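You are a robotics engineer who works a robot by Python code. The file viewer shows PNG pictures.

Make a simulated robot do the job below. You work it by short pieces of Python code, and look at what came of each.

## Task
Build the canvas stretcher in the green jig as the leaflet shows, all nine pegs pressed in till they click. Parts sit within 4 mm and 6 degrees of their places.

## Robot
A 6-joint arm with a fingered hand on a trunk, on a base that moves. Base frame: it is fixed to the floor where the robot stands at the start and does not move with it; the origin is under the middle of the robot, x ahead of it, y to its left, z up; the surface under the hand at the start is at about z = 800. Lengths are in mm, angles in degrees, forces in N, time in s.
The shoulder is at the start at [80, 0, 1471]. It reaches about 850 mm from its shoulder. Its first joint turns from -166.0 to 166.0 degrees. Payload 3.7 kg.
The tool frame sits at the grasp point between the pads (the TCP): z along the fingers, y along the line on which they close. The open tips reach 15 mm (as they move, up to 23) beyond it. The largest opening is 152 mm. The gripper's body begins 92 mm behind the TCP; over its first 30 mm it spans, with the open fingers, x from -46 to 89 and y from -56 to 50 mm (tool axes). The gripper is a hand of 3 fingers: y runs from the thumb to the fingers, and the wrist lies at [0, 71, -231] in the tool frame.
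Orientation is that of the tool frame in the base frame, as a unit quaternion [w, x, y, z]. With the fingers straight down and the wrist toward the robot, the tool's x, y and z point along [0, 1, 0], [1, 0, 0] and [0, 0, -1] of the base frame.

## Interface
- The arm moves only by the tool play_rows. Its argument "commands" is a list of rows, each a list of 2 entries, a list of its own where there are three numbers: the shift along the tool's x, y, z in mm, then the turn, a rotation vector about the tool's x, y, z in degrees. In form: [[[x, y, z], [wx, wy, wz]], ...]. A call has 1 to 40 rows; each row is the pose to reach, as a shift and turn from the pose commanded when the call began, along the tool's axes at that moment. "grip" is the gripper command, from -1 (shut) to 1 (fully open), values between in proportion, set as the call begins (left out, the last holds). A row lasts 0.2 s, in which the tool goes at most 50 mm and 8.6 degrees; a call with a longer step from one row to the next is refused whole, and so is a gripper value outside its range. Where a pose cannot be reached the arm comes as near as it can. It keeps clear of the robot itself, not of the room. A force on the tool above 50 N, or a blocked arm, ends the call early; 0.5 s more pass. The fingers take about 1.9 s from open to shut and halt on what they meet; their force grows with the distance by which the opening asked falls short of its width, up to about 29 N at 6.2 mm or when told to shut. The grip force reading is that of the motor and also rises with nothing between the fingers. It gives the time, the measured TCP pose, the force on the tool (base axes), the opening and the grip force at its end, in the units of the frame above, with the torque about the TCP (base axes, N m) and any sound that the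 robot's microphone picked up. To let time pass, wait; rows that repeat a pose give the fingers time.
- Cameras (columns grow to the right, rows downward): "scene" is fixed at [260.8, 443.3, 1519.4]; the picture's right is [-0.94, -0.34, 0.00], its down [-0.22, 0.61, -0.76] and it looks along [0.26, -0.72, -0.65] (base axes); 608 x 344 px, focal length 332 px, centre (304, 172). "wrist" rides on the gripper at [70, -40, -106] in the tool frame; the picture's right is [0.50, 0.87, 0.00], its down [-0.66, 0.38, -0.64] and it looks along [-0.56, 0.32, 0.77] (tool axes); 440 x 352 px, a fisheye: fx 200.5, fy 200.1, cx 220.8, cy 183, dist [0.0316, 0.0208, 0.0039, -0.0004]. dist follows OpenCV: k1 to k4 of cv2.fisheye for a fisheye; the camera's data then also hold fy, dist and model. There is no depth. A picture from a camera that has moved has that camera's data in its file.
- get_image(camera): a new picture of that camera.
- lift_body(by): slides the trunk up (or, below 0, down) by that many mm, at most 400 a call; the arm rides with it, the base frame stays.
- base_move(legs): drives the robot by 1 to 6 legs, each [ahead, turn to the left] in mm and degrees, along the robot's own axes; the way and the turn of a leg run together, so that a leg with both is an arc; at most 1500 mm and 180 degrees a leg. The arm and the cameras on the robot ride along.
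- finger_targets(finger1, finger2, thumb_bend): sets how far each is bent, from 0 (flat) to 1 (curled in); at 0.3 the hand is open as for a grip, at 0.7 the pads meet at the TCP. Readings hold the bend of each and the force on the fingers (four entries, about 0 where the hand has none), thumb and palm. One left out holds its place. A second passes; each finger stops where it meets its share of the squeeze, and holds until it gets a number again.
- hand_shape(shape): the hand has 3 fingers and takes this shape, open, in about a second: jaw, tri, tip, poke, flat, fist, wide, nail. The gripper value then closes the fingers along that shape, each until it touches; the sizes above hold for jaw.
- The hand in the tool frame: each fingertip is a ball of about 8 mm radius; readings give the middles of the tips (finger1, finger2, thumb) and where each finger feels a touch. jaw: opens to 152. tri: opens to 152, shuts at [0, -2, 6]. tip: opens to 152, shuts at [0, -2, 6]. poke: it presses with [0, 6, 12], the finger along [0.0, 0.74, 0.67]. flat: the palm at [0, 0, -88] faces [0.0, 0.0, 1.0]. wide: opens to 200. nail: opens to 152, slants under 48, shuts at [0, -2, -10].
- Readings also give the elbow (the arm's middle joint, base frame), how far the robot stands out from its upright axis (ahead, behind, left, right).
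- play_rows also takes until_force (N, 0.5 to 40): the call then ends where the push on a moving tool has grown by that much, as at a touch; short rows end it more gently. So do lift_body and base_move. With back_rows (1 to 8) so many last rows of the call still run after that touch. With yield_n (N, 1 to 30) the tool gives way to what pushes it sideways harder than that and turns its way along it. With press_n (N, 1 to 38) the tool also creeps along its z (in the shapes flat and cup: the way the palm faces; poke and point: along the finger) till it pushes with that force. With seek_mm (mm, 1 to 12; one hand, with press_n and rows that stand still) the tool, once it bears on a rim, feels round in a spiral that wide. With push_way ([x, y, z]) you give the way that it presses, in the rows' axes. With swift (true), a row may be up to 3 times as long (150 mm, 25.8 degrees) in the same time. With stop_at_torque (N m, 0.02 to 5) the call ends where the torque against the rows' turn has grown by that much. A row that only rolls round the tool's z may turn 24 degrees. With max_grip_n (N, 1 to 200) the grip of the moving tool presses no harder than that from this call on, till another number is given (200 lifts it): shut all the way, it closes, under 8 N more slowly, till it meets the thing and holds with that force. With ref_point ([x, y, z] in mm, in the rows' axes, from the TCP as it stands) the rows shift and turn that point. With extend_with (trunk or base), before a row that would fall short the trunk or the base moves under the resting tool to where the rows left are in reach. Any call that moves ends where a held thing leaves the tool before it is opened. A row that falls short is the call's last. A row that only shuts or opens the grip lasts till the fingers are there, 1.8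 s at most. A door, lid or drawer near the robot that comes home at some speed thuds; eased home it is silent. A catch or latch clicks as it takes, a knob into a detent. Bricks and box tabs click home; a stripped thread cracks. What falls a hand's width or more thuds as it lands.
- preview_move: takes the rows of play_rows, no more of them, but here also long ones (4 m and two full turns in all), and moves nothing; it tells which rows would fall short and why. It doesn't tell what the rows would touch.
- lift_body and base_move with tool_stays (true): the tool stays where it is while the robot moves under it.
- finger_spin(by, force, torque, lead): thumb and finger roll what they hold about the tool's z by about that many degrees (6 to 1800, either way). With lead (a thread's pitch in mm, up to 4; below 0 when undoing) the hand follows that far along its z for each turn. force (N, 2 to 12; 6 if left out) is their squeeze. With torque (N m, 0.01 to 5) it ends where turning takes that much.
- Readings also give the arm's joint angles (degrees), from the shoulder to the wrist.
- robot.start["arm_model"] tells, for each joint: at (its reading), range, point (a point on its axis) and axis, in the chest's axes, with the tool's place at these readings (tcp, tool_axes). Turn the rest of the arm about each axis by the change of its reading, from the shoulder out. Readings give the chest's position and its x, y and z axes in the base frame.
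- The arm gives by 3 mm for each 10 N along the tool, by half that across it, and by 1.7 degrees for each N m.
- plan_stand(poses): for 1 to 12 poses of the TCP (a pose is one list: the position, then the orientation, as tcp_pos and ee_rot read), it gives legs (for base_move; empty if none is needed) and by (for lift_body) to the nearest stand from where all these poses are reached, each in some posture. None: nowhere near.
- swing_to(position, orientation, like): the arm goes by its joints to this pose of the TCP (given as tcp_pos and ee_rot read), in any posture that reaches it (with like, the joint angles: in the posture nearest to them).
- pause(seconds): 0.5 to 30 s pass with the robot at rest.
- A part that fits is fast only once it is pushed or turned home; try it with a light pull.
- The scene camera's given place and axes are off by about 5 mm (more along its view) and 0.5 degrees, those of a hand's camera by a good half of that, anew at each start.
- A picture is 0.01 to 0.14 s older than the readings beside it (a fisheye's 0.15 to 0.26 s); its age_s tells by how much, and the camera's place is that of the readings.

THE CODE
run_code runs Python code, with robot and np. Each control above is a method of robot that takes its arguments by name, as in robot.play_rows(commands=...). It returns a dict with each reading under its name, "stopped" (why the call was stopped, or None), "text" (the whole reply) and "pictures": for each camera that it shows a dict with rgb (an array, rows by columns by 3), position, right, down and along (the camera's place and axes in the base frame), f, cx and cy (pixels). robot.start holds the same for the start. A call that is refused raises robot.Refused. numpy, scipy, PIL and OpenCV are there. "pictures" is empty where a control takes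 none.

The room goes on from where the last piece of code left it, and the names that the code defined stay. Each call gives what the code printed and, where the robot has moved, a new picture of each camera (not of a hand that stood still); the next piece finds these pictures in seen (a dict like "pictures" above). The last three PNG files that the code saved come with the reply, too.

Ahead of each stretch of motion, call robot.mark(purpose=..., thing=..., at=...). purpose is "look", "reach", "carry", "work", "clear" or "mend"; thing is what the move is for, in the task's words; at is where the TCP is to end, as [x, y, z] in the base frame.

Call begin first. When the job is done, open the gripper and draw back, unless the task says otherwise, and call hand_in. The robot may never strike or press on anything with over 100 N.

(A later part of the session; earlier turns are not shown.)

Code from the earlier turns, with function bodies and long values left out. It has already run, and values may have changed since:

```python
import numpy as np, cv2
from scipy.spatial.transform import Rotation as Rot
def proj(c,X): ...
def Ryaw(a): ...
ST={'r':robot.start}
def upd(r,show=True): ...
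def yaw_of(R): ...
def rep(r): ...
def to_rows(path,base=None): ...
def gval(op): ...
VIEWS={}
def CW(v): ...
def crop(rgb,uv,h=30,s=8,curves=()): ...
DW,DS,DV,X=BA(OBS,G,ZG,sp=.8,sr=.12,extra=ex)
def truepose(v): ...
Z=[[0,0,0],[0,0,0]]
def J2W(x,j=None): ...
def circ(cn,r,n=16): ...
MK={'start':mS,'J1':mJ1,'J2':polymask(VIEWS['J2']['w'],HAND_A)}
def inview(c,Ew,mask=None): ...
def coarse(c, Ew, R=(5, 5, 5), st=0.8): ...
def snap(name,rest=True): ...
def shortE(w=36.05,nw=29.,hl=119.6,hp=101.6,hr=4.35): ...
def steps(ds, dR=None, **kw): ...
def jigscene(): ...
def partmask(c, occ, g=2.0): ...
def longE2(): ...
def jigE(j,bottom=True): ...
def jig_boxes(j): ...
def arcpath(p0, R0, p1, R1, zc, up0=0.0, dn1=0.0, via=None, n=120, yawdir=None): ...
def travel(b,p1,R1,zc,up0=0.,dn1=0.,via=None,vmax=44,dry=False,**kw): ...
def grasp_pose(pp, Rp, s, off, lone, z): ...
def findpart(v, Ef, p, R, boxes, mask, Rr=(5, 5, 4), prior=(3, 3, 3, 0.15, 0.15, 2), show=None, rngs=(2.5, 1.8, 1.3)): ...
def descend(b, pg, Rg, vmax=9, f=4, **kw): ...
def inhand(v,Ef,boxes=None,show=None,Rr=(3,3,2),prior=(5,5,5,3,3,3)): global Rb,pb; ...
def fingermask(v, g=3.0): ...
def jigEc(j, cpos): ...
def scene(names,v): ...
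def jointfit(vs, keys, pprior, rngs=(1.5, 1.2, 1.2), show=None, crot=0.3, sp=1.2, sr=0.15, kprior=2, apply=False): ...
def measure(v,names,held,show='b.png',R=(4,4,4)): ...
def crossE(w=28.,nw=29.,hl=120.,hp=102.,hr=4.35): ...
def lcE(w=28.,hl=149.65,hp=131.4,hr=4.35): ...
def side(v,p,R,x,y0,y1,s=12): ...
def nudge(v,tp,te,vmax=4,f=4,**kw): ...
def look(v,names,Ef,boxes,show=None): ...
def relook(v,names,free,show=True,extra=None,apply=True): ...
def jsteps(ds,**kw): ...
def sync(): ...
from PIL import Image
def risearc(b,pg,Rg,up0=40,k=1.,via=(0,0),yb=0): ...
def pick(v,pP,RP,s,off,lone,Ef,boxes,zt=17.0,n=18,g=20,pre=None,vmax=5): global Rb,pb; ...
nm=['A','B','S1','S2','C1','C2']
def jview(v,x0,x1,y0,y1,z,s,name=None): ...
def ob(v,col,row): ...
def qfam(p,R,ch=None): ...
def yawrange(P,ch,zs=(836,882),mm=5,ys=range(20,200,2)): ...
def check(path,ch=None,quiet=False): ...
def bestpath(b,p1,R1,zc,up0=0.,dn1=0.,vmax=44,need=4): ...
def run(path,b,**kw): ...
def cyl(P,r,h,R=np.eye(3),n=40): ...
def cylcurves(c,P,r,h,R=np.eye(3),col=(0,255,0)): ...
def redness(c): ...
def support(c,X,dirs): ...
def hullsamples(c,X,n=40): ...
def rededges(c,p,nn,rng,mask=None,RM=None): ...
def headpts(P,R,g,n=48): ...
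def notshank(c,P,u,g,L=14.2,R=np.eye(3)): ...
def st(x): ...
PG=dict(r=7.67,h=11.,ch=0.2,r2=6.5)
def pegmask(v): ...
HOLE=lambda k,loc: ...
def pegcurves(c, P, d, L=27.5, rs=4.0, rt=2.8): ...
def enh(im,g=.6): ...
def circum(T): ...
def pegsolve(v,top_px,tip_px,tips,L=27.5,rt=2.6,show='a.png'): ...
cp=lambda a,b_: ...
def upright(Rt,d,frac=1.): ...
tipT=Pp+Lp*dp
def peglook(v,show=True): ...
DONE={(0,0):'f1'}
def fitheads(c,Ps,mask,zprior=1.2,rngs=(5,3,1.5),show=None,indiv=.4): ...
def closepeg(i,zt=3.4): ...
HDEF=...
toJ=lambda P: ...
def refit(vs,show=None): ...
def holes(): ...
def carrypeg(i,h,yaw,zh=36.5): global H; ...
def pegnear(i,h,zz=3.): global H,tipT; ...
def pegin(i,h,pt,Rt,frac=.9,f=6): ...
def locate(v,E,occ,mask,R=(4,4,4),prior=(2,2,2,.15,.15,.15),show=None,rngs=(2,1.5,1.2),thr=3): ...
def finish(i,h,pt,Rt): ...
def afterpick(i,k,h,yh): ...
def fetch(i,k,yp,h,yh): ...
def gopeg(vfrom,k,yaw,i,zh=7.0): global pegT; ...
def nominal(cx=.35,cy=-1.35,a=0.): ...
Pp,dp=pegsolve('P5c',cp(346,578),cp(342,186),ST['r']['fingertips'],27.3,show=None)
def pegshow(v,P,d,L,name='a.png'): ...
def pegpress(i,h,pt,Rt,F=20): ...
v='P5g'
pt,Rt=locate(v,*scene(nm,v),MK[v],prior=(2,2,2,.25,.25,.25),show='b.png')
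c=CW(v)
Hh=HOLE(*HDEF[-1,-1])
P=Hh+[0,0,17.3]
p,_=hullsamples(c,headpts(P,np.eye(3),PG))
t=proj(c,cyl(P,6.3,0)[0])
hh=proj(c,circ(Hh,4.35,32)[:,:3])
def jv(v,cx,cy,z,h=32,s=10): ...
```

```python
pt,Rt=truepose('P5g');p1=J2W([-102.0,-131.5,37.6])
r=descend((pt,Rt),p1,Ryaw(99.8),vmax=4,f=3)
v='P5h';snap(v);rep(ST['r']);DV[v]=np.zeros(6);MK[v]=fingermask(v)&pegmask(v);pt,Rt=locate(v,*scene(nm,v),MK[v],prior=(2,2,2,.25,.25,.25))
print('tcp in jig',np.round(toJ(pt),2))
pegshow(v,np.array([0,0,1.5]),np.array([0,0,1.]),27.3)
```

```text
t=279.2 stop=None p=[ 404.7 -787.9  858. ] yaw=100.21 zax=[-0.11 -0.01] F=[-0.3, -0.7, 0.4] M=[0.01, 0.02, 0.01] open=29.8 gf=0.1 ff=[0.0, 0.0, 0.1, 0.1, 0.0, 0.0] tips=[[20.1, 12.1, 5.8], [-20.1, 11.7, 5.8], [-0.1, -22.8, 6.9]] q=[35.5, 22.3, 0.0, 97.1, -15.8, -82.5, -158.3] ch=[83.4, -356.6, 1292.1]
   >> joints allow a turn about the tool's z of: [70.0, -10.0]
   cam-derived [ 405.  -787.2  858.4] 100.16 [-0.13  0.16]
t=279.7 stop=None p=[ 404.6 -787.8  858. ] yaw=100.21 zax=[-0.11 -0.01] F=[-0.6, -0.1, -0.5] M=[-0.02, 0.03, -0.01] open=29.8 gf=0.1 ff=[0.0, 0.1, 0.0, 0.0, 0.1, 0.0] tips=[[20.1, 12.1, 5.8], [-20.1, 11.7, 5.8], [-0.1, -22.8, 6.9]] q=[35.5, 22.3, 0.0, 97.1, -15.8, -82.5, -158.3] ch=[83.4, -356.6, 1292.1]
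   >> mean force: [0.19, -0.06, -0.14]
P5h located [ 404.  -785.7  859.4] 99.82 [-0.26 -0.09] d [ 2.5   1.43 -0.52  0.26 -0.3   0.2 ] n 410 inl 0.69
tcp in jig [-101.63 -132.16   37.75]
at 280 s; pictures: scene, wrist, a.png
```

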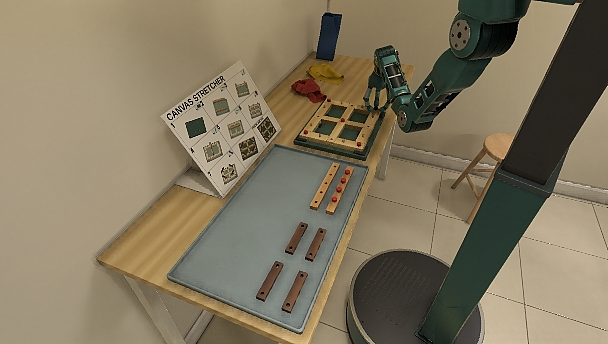

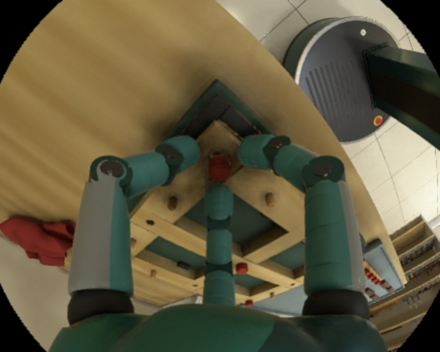

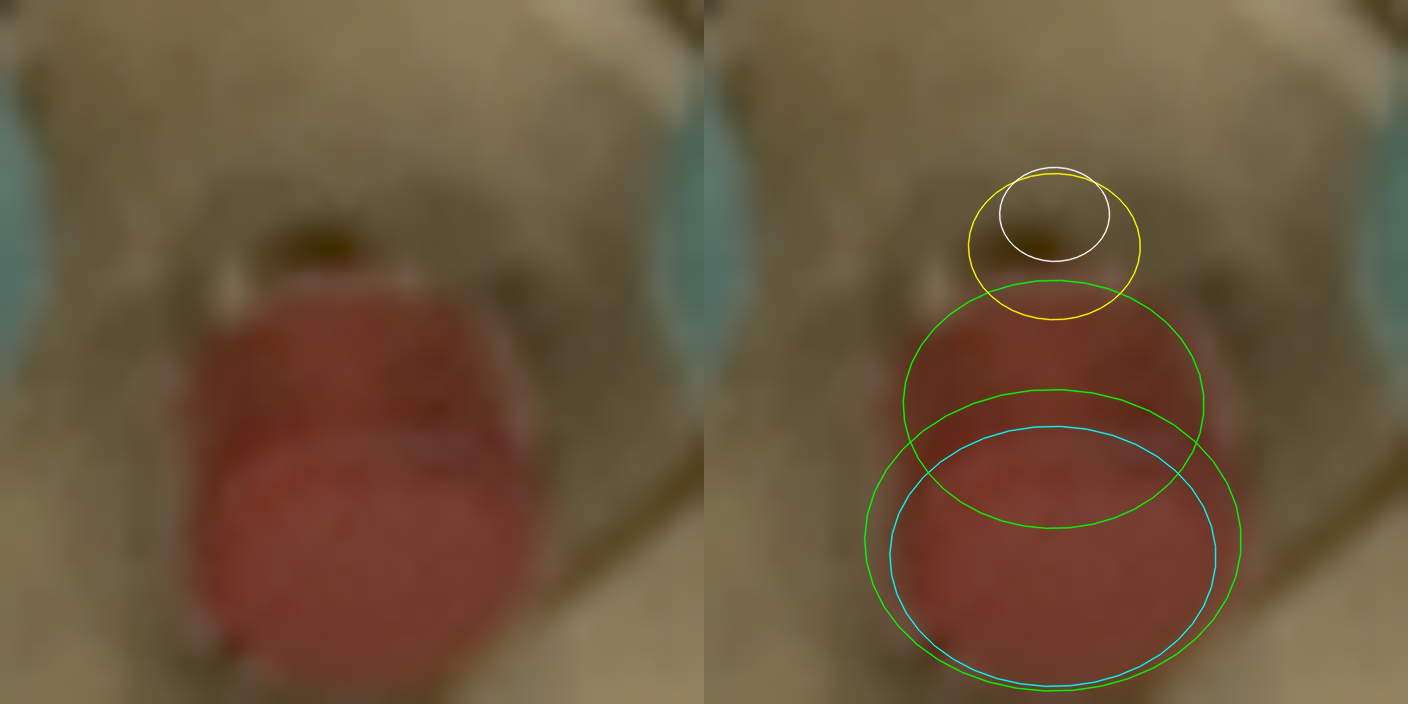

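```python
r=upd(robot.play_rows(commands=[Z,Z],grip=-1,max_grip_n=12),False);snap('P5i');rep(ST['r'])
f=ST['r']['finger forces']
if min(f[0],f[1],f[4])>2.5:
    r=jsteps([(0,-.2,2),(0,-.4,5),(0,-.5,9),(0,-.5,13)],until_force=10)
    v='P5jd';snap(v);rep(ST['r']);DV[v]=np.zeros(6);MK[v]=fingermask(v)&pegmask(v);pt,Rt=locate(v,*scene(nm,v),MK[v],prior=(2,2,2,.25,.25,.25))
    print('tcp in jig',np.round(toJ(pt),2));H=HOLE(*HDEF[-1,-1])
    pegshow(v,np.array([0,0,1.5]),np.array([0,0,1.]),27.3)
    Image.fromarray(np.hstack([jv(v,-102,-132,18),jv(v,-102,-132,9)])).save('b.png')
```

```text
t=281.8 stop=None p=[ 404.6 -787.9  857.7] yaw=100.21 zax=[-0.11 -0.01] F=[-0.4, -0.7, 0.2] M=[-0.01, -0.01, 0.0] open=11.4 gf=12.1 ff=[10.2, 10.9, 0.1, 0.1, 10.0, 0.0] tips=[[12.7, 8.0, 4.8], [-12.4, 7.4, 5.2], [-0.4, -10.7, 6.1]] q=[35.5, 22.3, 0.0, 97.1, -15.8, -82.5, -158.3] ch=[83.5, -356.7, 1292.1]
   >> mean force: [-0.05, -0.6, -0.55]
   >> touch: [[7.7, 4.9, 5.4], [-6.9, 4.3, 4.6], [-0.1, -5.6, 5.7]]
t=283.1 stop=None p=[ 403.7 -786.9  869.9] yaw=100.21 zax=[-0.12  0.1 ] F=[0.4, 1.0, -2.3] M=[0.01, 0.0, -0.01] open=11.3 gf=11.7 ff=[10.2, 10.9, 0.0, 0.1, 9.5, 0.1] tips=[[12.7, 8.0, 4.8], [-12.4, 7.4, 5.2], [-0.4, -10.7, 6.1]] q=[35.5, 23.2, 0.0, 98.7, -15.7, -84.9, -159.0] ch=[83.6, -356.9, 1292.1]
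   >> touch: [[8.4, 5.0, 4.8], [-7.5, 3.8, 5.0], [-0.3, -6.2, 5.4]]
   >> joints allow a turn about the tool's z of: [70.0, -10.0]
   cam-derived [ 405.3 -785.5  871.4] 100.1 [0.01 0.16]
t=283.7 stop=None p=[ 403.7 -787.1  870. ] yaw=100.21 zax=[-0.11 -0.01] F=[0.7, -0.4, -2.2] M=[0.0, 0.03, 0.0] open=11.3 gf=11.5 ff=[10.2, 10.9, 0.1, 0.1, 9.6, 0.0] tips=[[12.7, 8.0, 4.8], [-12.4, 7.4, 5.2], [-0.4, -10.7, 6.1]] q=[35.5, 23.2, 0.0, 98.7, -15.8, -84.9, -159.0] ch=[83.6, -356.9, 1292.1]
   >> mean force: [0.46, 0.01, -2.19]
   >> touch: [[7.0, 4.8, 5.6], [-7.2, 4.7, 4.9], [0.2, -5.5, 5.6]]
P5jd located [ 405.1 -790.2  863.2] 100.42 [0.03 1.51] d [-5.76 -9.69  4.16 -0.89  1.    0.42] n 351 inl 0.60
tcp in jig [-100.31 -136.67   41.6 ]
at 284 s; pictures: scene, wrist, a.png, b.png
```

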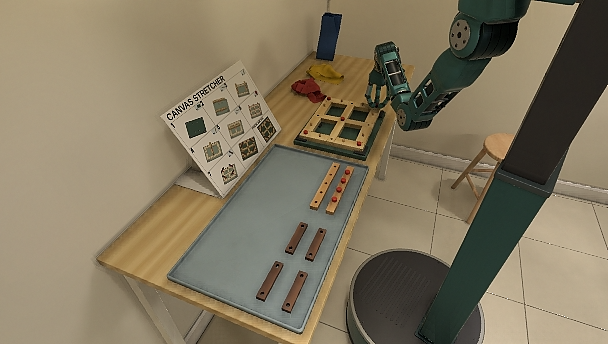

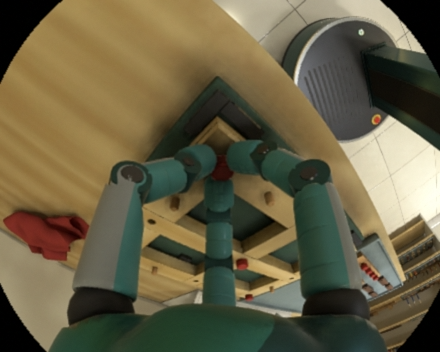

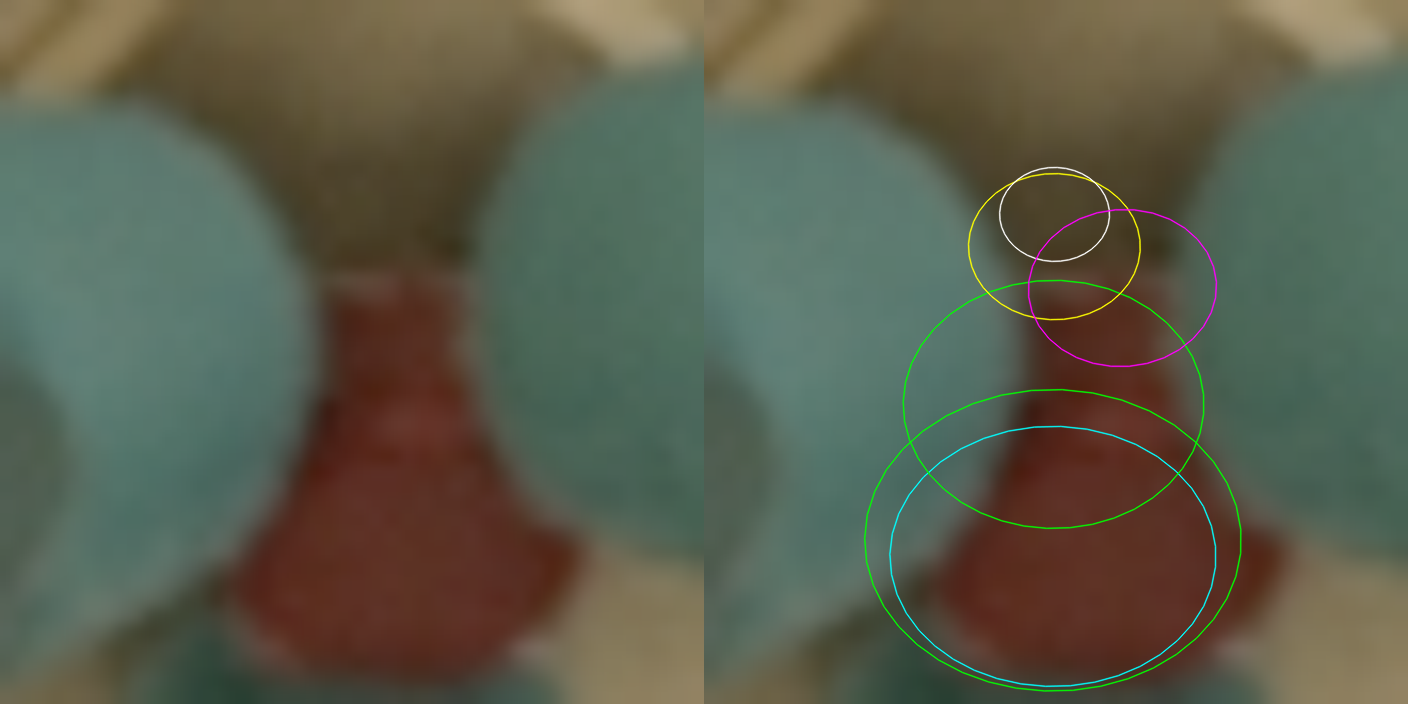

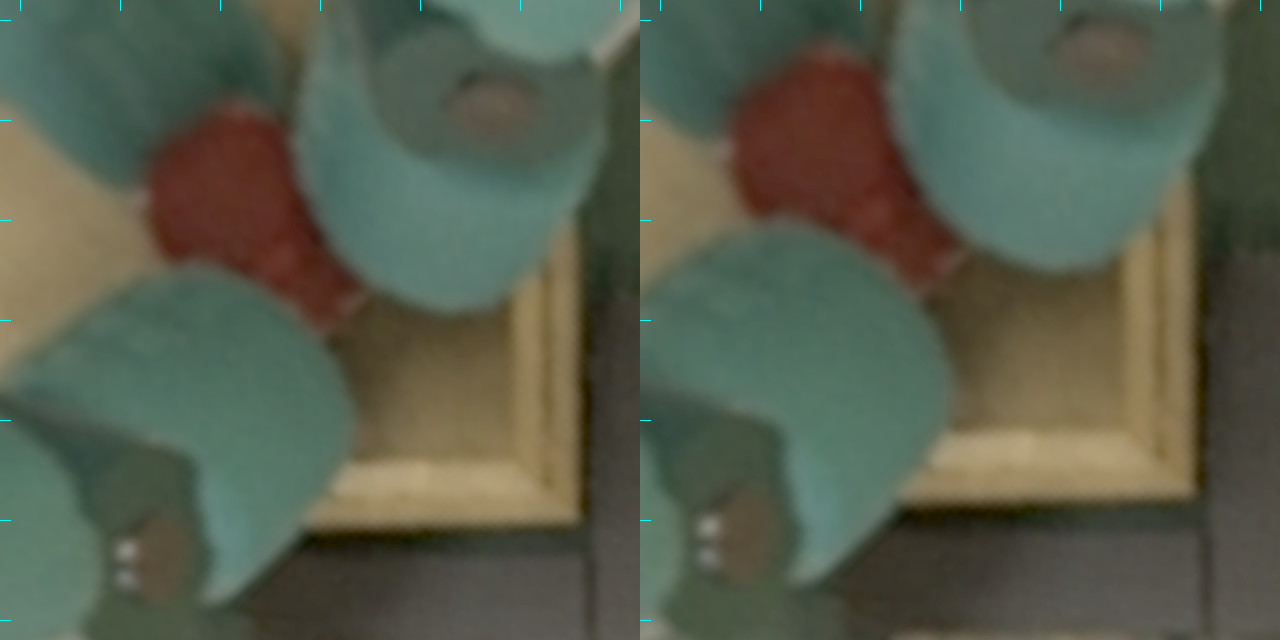

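```python
r=jsteps([(.2,0,-3),(.3,0,-6),(.3,.2,-8.5),(.3,.3,-10.5),(.3,.4,-12.5),(.3,.4,-14)],until_force=5)
v='P5k';snap(v);rep(ST['r']);DV[v]=np.zeros(6);MK[v]=fingermask(v)&pegmask(v);pt,Rt=locate(v,*scene(nm,v),MK[v],prior=(2,2,2,.25,.25,.25),show='c.png')
print('tcp in jig',np.round(toJ(pt),2))
pegshow(v,np.array([0,0,1.5]),np.array([0,0,1.]),27.3)
Image.fromarray(np.hstack([jv(v,-102,-132,18),jv(v,-102,-132,9)])).save('b.png')
```

```text
t=285.2 stop=stopped in row 5: the force on the tool changed by as much as was asked; the commanded pose now lies on the row's line, as far along as the tool got p=[ 404.8 -787.9  865. ] yaw=100.21 zax=[0. 0.] F=[-1.4, 0.0, 1.9] M=[0.05, 0.02, 0.0] open=11.4 gf=11.7 ff=[10.9, 11.5, 0.0, 0.0, 10.7, 0.0] tips=[[12.7, 8.0, 4.8], [-11.0, 6.5, 5.2], [-0.4, -10.7, 6.1]] q=[35.5, 22.9, 0.0, 97.7, -15.8, -83.7, -158.7] ch=[83.3, -356.5, 1292.1]
   >> touch: [[8.1, 4.5, 4.8], [-7.2, 4.2, 5.7], [-0.2, -5.7, 5.4]]
   >> joints allow a turn about the tool's z of: [70.0, -10.0]
   >> stopped in row 5: the force on the tool changed by as much as was asked; the commanded pose now lies on the row's line, as far along as the tool got
   cam-derived [ 404.5 -786.9  863.6] 100.16 [-0.04  0.09]
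t=285.7 stop=None p=[ 404.8 -787.9  865.1] yaw=100.21 zax=[0. 0.] F=[0.4, 0.1, 2.8] M=[-0.03, 0.0, 0.02] open=11.4 gf=12.4 ff=[11.2, 11.5, 0.0, 0.0, 10.7, 0.0] tips=[[12.7, 8.0, 4.8], [-11.0, 6.5, 5.2], [-0.4, -10.7, 6.1]] q=[35.5, 22.9, 0.0, 97.7, -15.8, -83.7, -158.7] ch=[83.2, -356.4, 1292.1]
   >> mean force: [0.43, -0.14, 2.76]
   >> touch: [[7.9, 5.3, 5.0], [-7.2, 3.6, 5.3], [-0.1, -6.7, 6.4]]
P5k located [ 404.1 -788.2  857.9] 100.12 [0.34 1.02] d [-1.58 -6.64  3.54 -0.88  0.31  0.32] n 367 inl 0.67
tcp in jig [-101.47 -134.71   36.31]
at 286 s; pictures: scene, wrist, c.png, a.png, b.png
```

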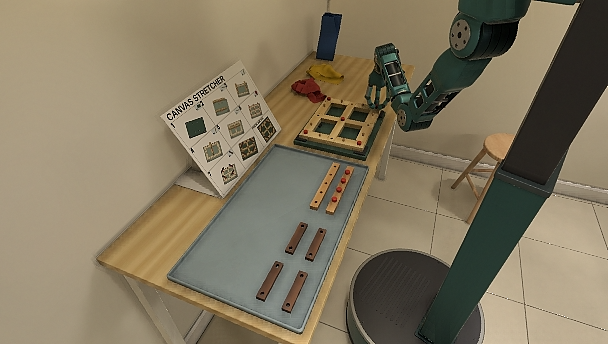

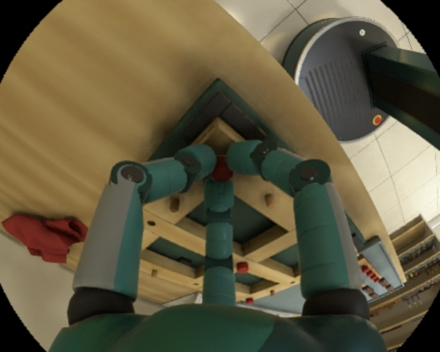

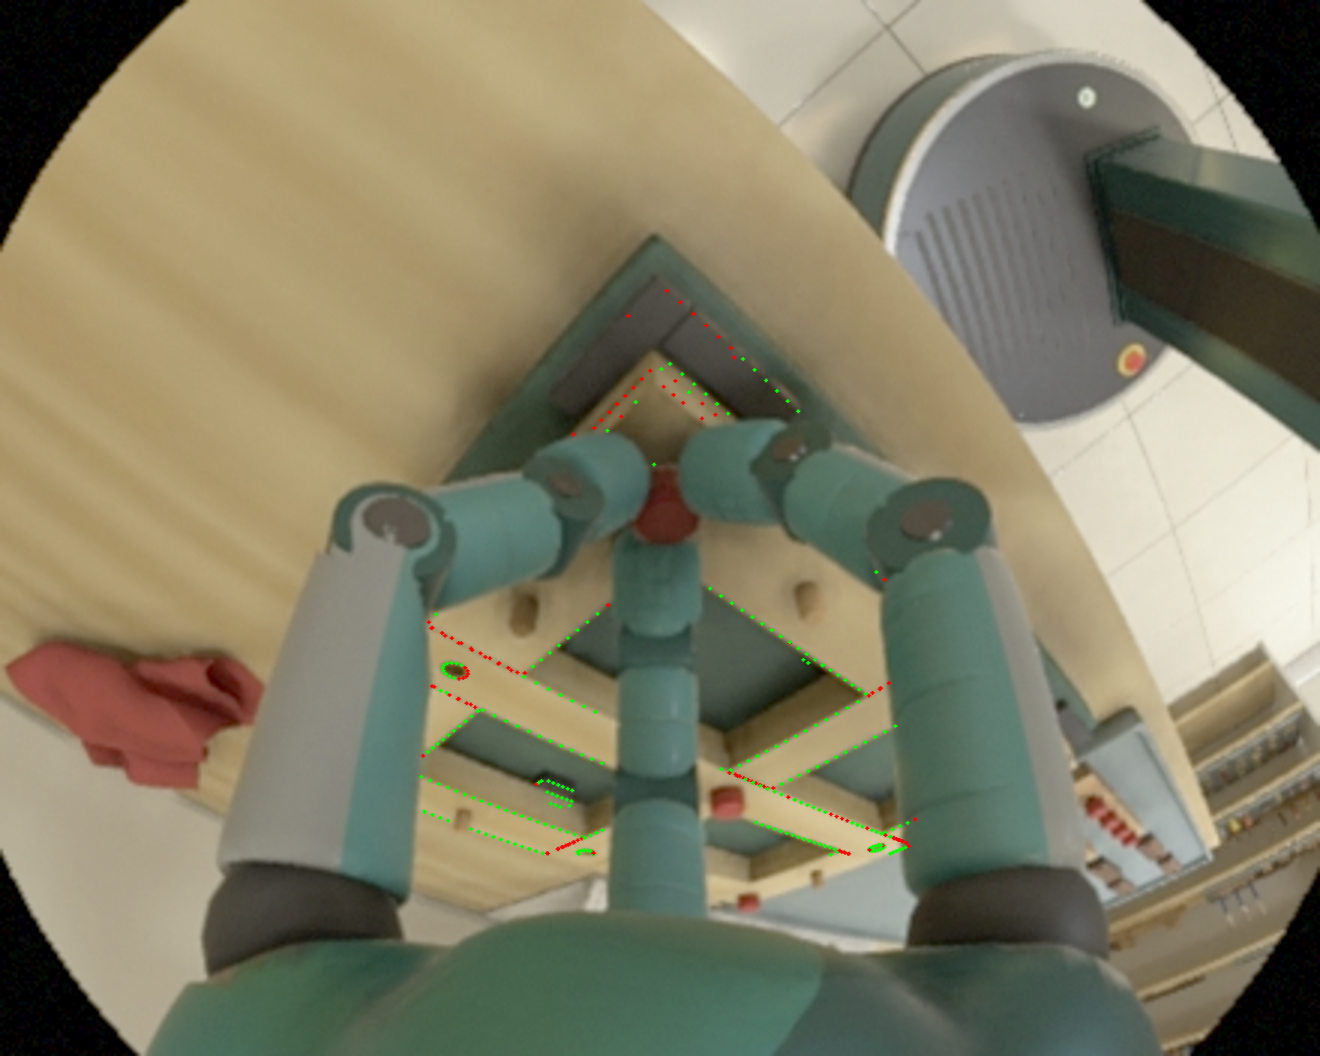

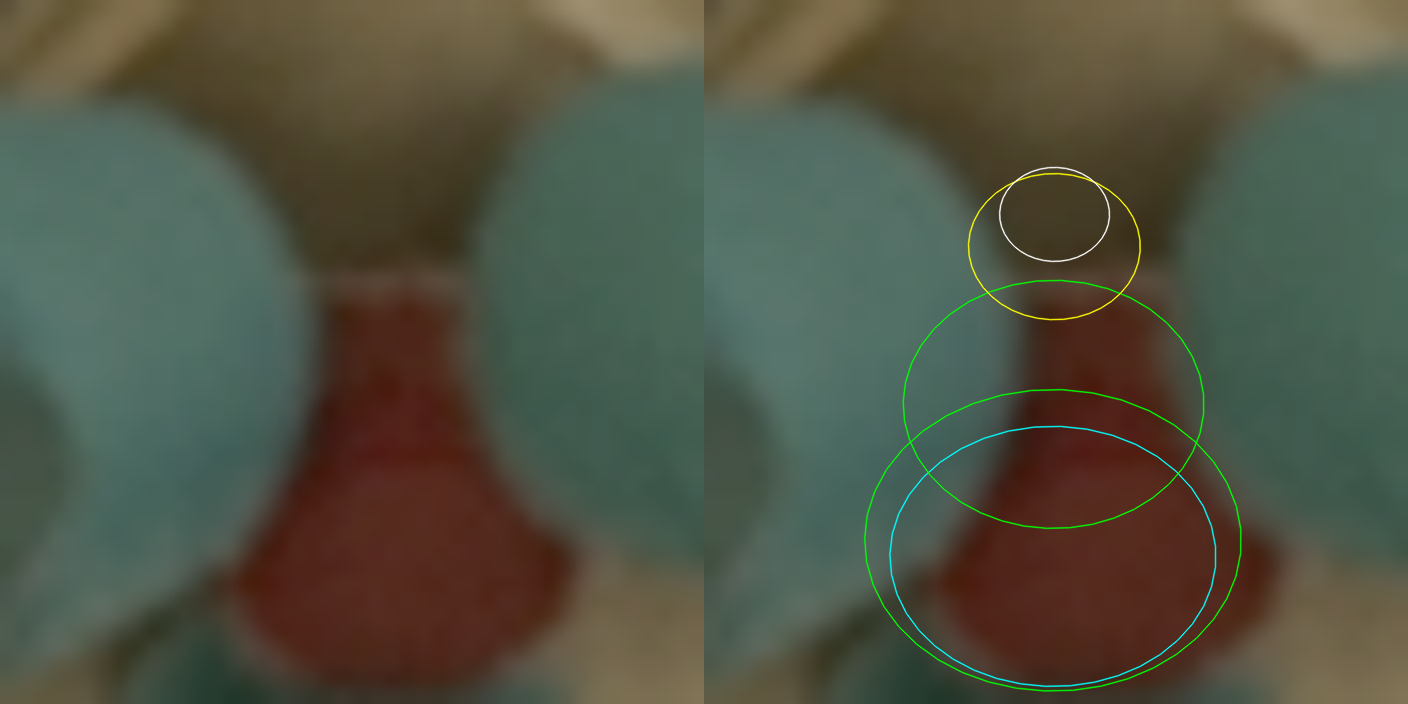

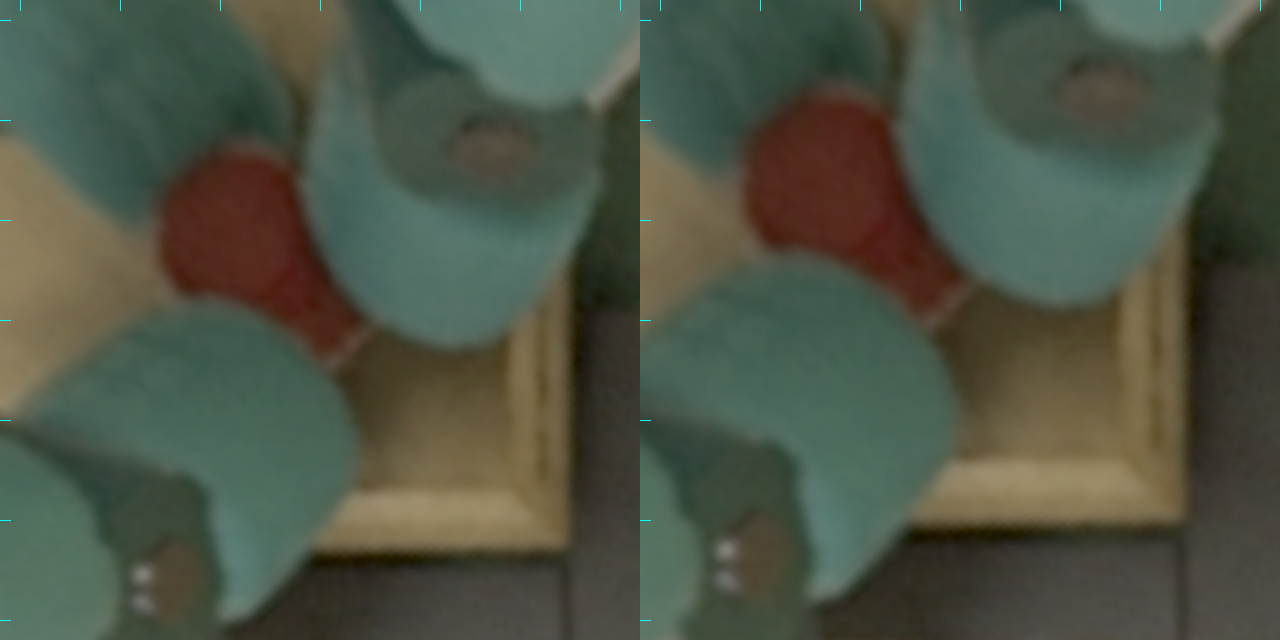

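```python
r=jsteps([(0,1.2,.6),(0,2.3,.4),(0,2.4,-1.5),(0,2.2,-3.5),(0,2.0,-5.5),(0,2.0,-7.5),(0,2.0,-9)],until_force=6)
v='P5l';snap(v);rep(ST['r']);DV[v]=np.zeros(6);MK[v]=fingermask(v)&pegmask(v);pt,Rt=locate(v,*scene(nm,v),MK[v],prior=(2,2,2,.25,.25,.25),show='c.png')
print('tcp in jig',np.round(toJ(pt),2))
pegshow(v,np.array([0,0,1.5]),np.array([0,0,1.]),27.3)
Image.fromarray(np.hstack([jv(v,-102,-132,18),jv(v,-102,-132,9)])).save('b.png')
```

```text
t=287.5 stop=None p=[ 404.6 -786.5  857.1] yaw=100.21 zax=[ 0.01 -0.11] F=[-0.6, -3.0, 1.6] M=[-0.06, 0.03, -0.01] open=11.4 gf=12.2 ff=[10.9, 11.1, 0.0, 0.1, 12.1, 0.0] tips=[[12.7, 8.0, 4.8], [-11.0, 6.5, 5.2], [-0.4, -10.7, 6.1]] q=[35.3, 21.9, 0.0, 97.5, -16.0, -82.4, -158.1] ch=[83.3, -356.8, 1292.1]
   >> touch: [[8.1, 4.5, 4.9], [-6.7, 3.8, 4.5], [-0.3, -6.4, 6.4]]
   >> joints allow a turn about the tool's z of: [70.0, -10.0]
   cam-derived [ 405.3 -784.   856.7] 100.12 [0.06 0.07]
t=288.0 stop=None p=[ 404.5 -786.4  857. ] yaw=100.21 zax=[ 0.01 -0.11] F=[0.9, -1.9, 2.5] M=[-0.08, -0.02, -0.02] open=11.4 gf=12.0 ff=[10.7, 11.1, 0.0, 0.0, 12.4, 0.1] tips=[[12.6, 6.8, 4.9], [-11.0, 6.5, 5.2], [-0.4, -10.7, 6.1]] q=[35.3, 21.9, 0.0, 97.4, -16.0, -82.4, -158.2] ch=[83.3, -356.8, 1292.1]
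   >> mean force: [0.42, -1.73, 2.47]
   >> touch: [[8.3, 5.4, 4.5], [-7.0, 3.7, 4.3], [0.1, -5.9, 6.4]]
P5l located [ 404.8 -784.4  856.2] 99.6 [-1.3   0.25] d [-1.12  1.42  0.03  0.94  0.41  1.02] n 320 inl 0.65
tcp in jig [-100.92 -130.88   34.62]
at 288 s; pictures: scene, wrist, c.png, a.png, b.png
```

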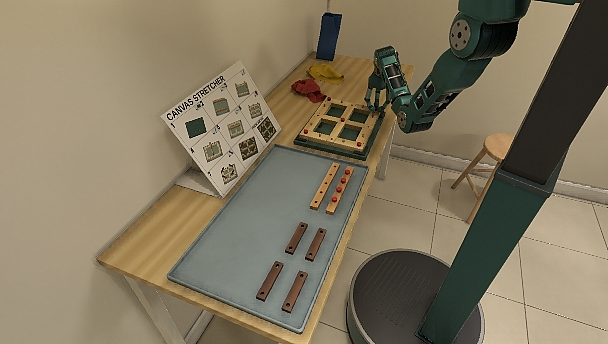

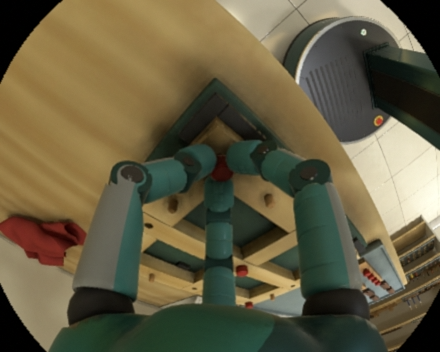

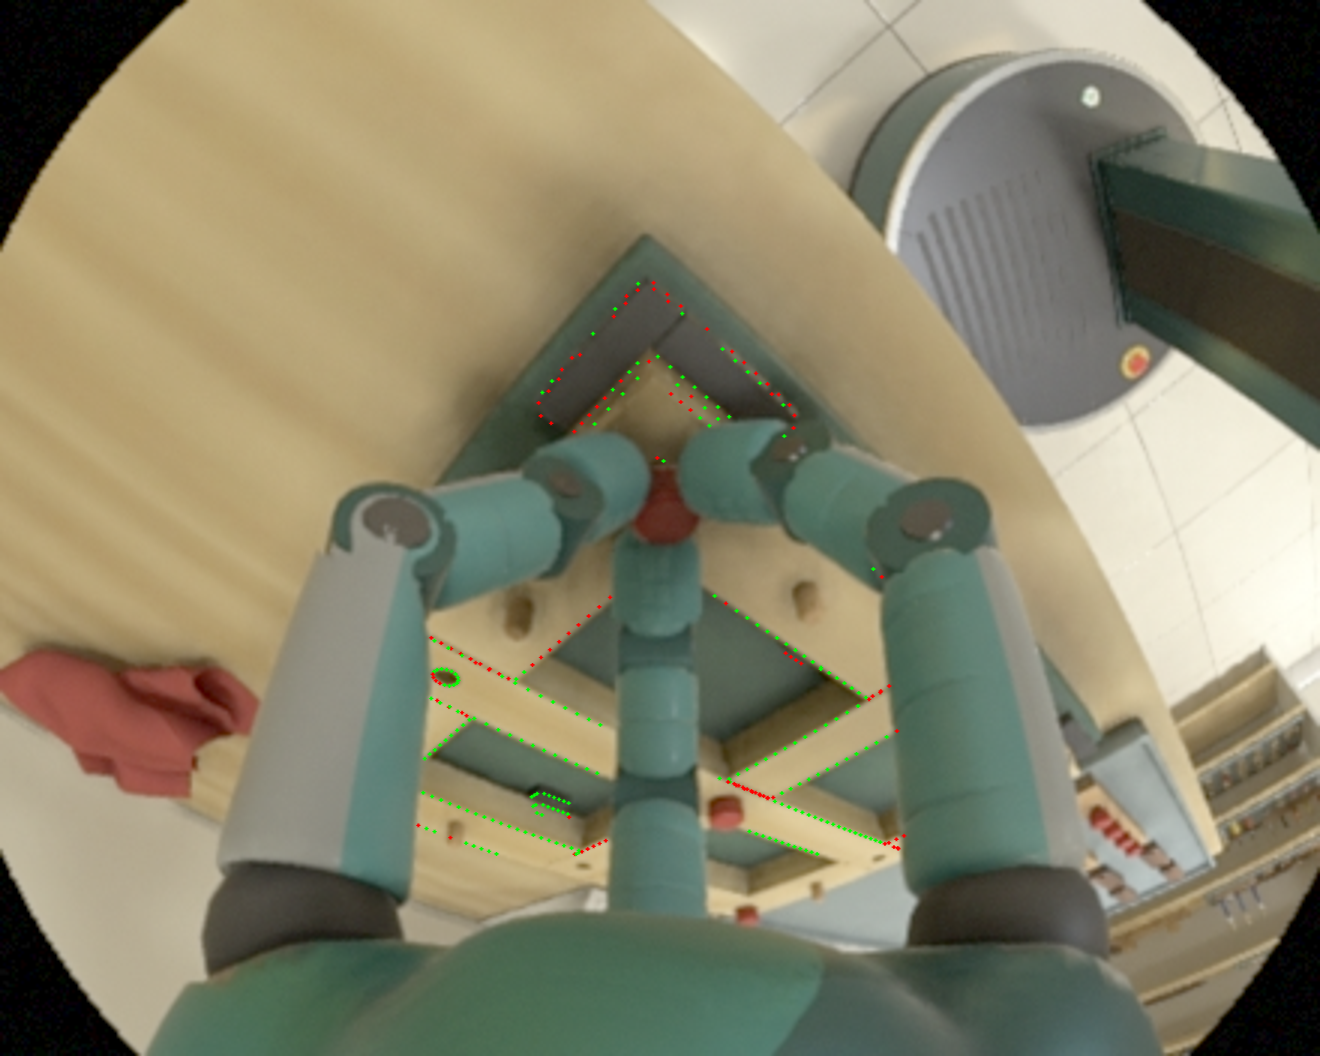

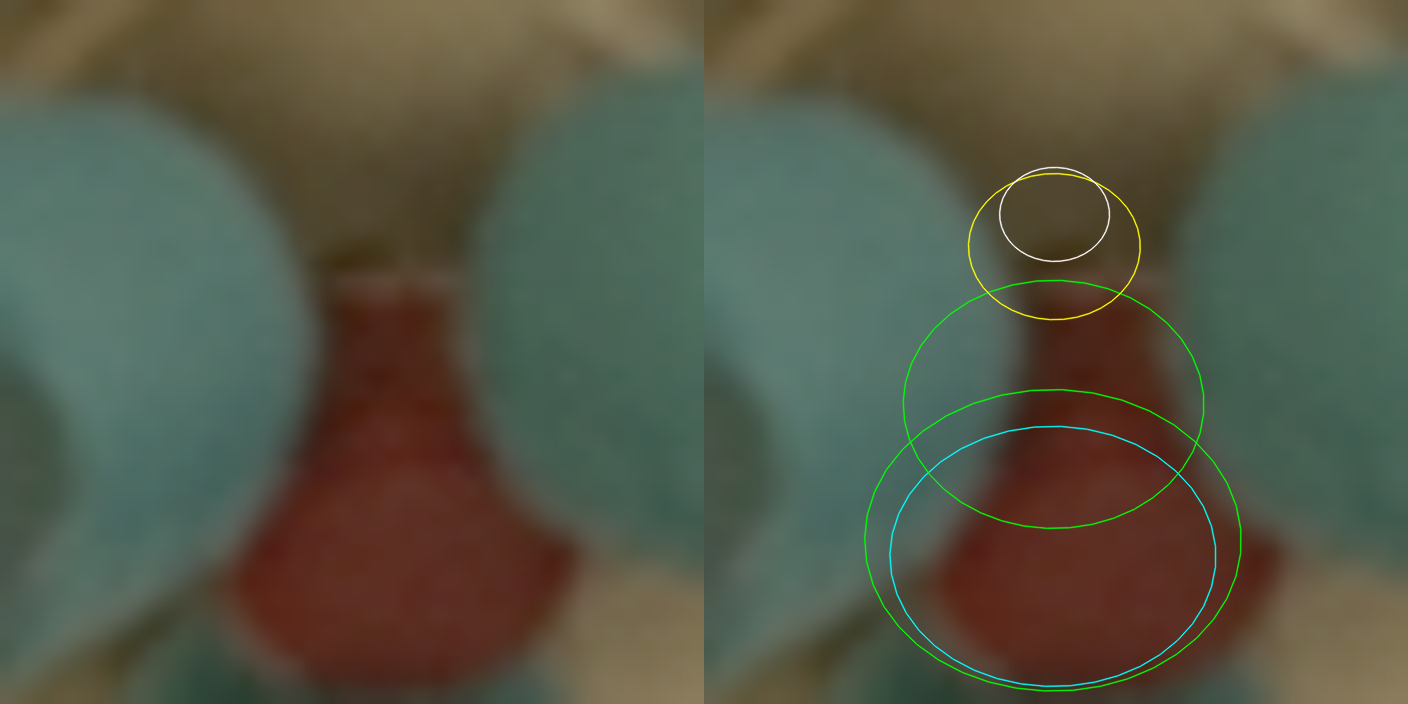

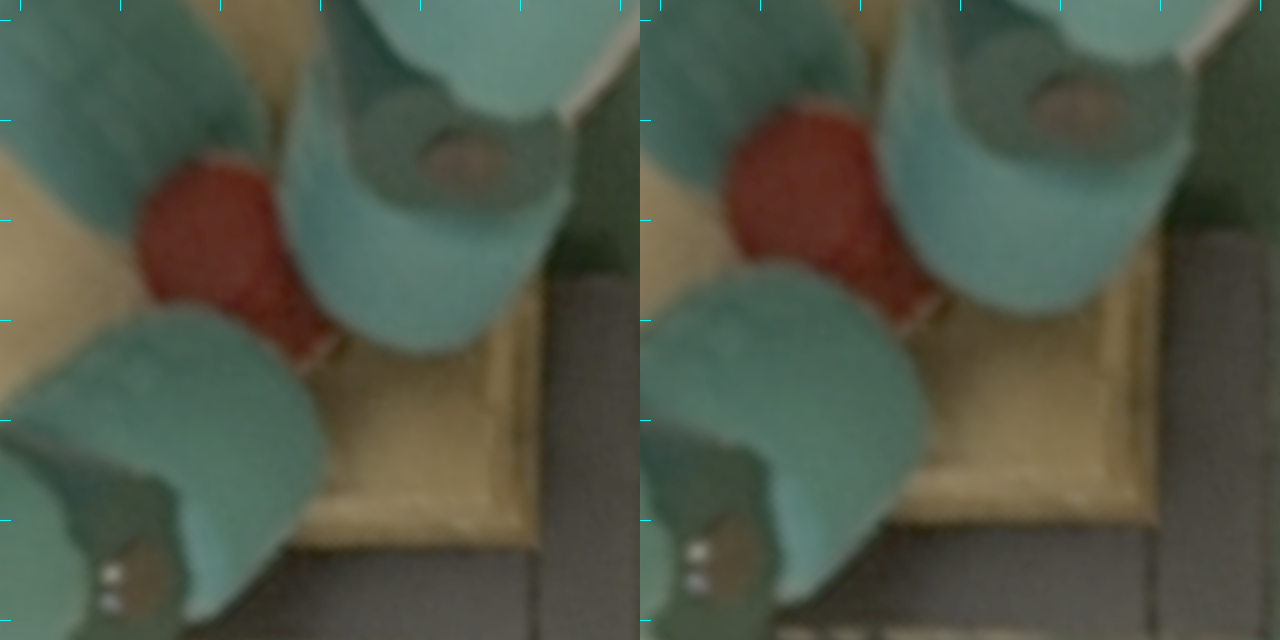

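```python
def sc(v): return cv2.resize(enh(VIEWS[v]['s']['rgb'][85:170,285:395],.8),None,fx=6,fy=6,interpolation=cv2.INTER_CUBIC)
Image.fromarray(np.hstack([sc('P5i'),sc('P5l')])).save('a.png')
def wc(v): return cv2.resize(enh(VIEWS[v]['w']['rgb'][190:320,125:315],.8),None,fx=3.6,fy=3.6,interpolation=cv2.INTER_CUBIC)
Image.fromarray(np.hstack([wc('P5i'),wc('P5l')])).save('b.png')
```

```text
at 288 s; pictures: a.png, b.png
```

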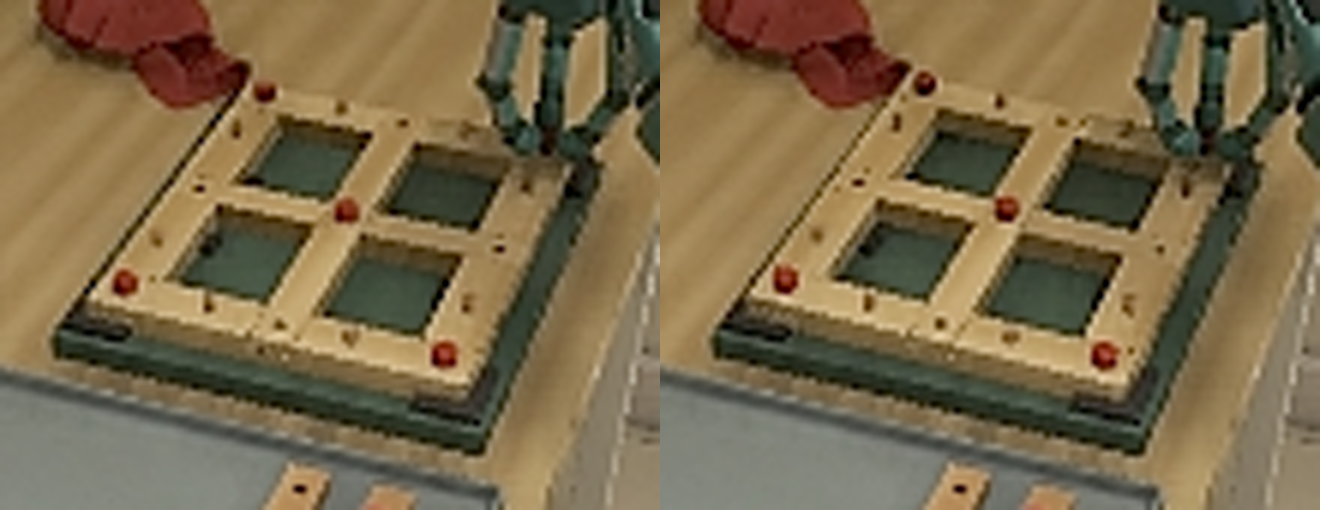

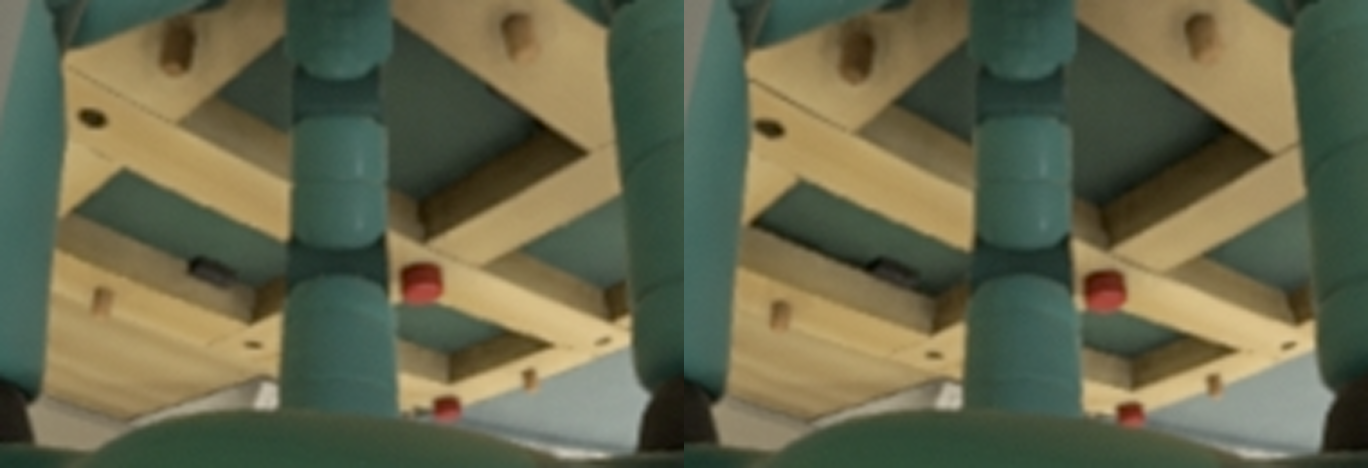

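```python
r=jsteps([(1.3,.4,.6),(2.6,.8,.8),(3.4,1.0,.8)],until_force=8)
v='P5m';snap(v);rep(ST['r']);DV[v]=np.zeros(6);MK[v]=fingermask(v)&pegmask(v);pt,Rt=locate(v,*scene(nm,v),MK[v],prior=(2,2,2,.25,.25,.25),show='c.png')
print('tcp in jig',np.round(toJ(pt),2))
Image.fromarray(np.hstack([sc('P5i'),sc(v)])).save('a.png');Image.fromarray(np.hstack([wc('P5i'),wc(v)])).save('b.png')
```

```text
t=289.0 stop=None p=[ 405.2 -784.2  856.5] yaw=100.10 zax=[-0.23 -0.02] F=[-1.6, -2.8, 0.9] M=[-0.09, 0.06, 0.04] open=11.4 gf=12.2 ff=[11.6, 10.1, 0.0, 0.0, 12.2, 0.0] tips=[[12.6, 7.6, 4.9], [-11.0, 6.5, 5.2], [-0.4, -10.7, 6.1]] q=[35.0, 22.1, 0.0, 97.1, -16.3, -82.5, -157.9] ch=[82.5, -357.7, 1292.9]
   >> touch: [[7.8, 5.2, 5.2], [-7.2, 4.3, 5.3], [-0.8, -6.3, 6.2]]
   >> joints allow a turn about the tool's z of: [70.0, -10.0]
   cam-derived [ 406.4 -783.9  856.7] 99.99 [-0.23  0.17]
t=289.5 stop=None p=[ 405.3 -784.1  856.5] yaw=99.98 zax=[-0.34 -0.03] F=[-1.1, -2.2, 1.2] M=[-0.07, 0.05, -0.03] open=11.4 gf=11.9 ff=[11.7, 10.1, 0.0, 0.1, 12.1, 0.0] tips=[[12.6, 7.6, 4.9], [-11.0, 6.5, 5.2], [-0.4, -10.7, 6.1]] q=[35.0, 22.2, 0.0, 97.0, -16.4, -82.5, -157.9] ch=[82.5, -357.7, 1292.9]
   >> mean force: [-2.54, -2.49, 1.23]
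   >> touch: [[7.7, 4.8, 5.7], [-6.8, 3.5, 5.0], [0.2, -6.7, 5.3]]
P5m located [ 406.2 -784.1  855.9] 99.55 [-1.51  0.4 ] d [-1.21  1.08  0.47  0.81  0.48  0.97] n 326 inl 0.67
tcp in jig [ -99.53 -130.54   34.27]
at 290 s; pictures: scene, wrist, c.png, a.png, b.png
```

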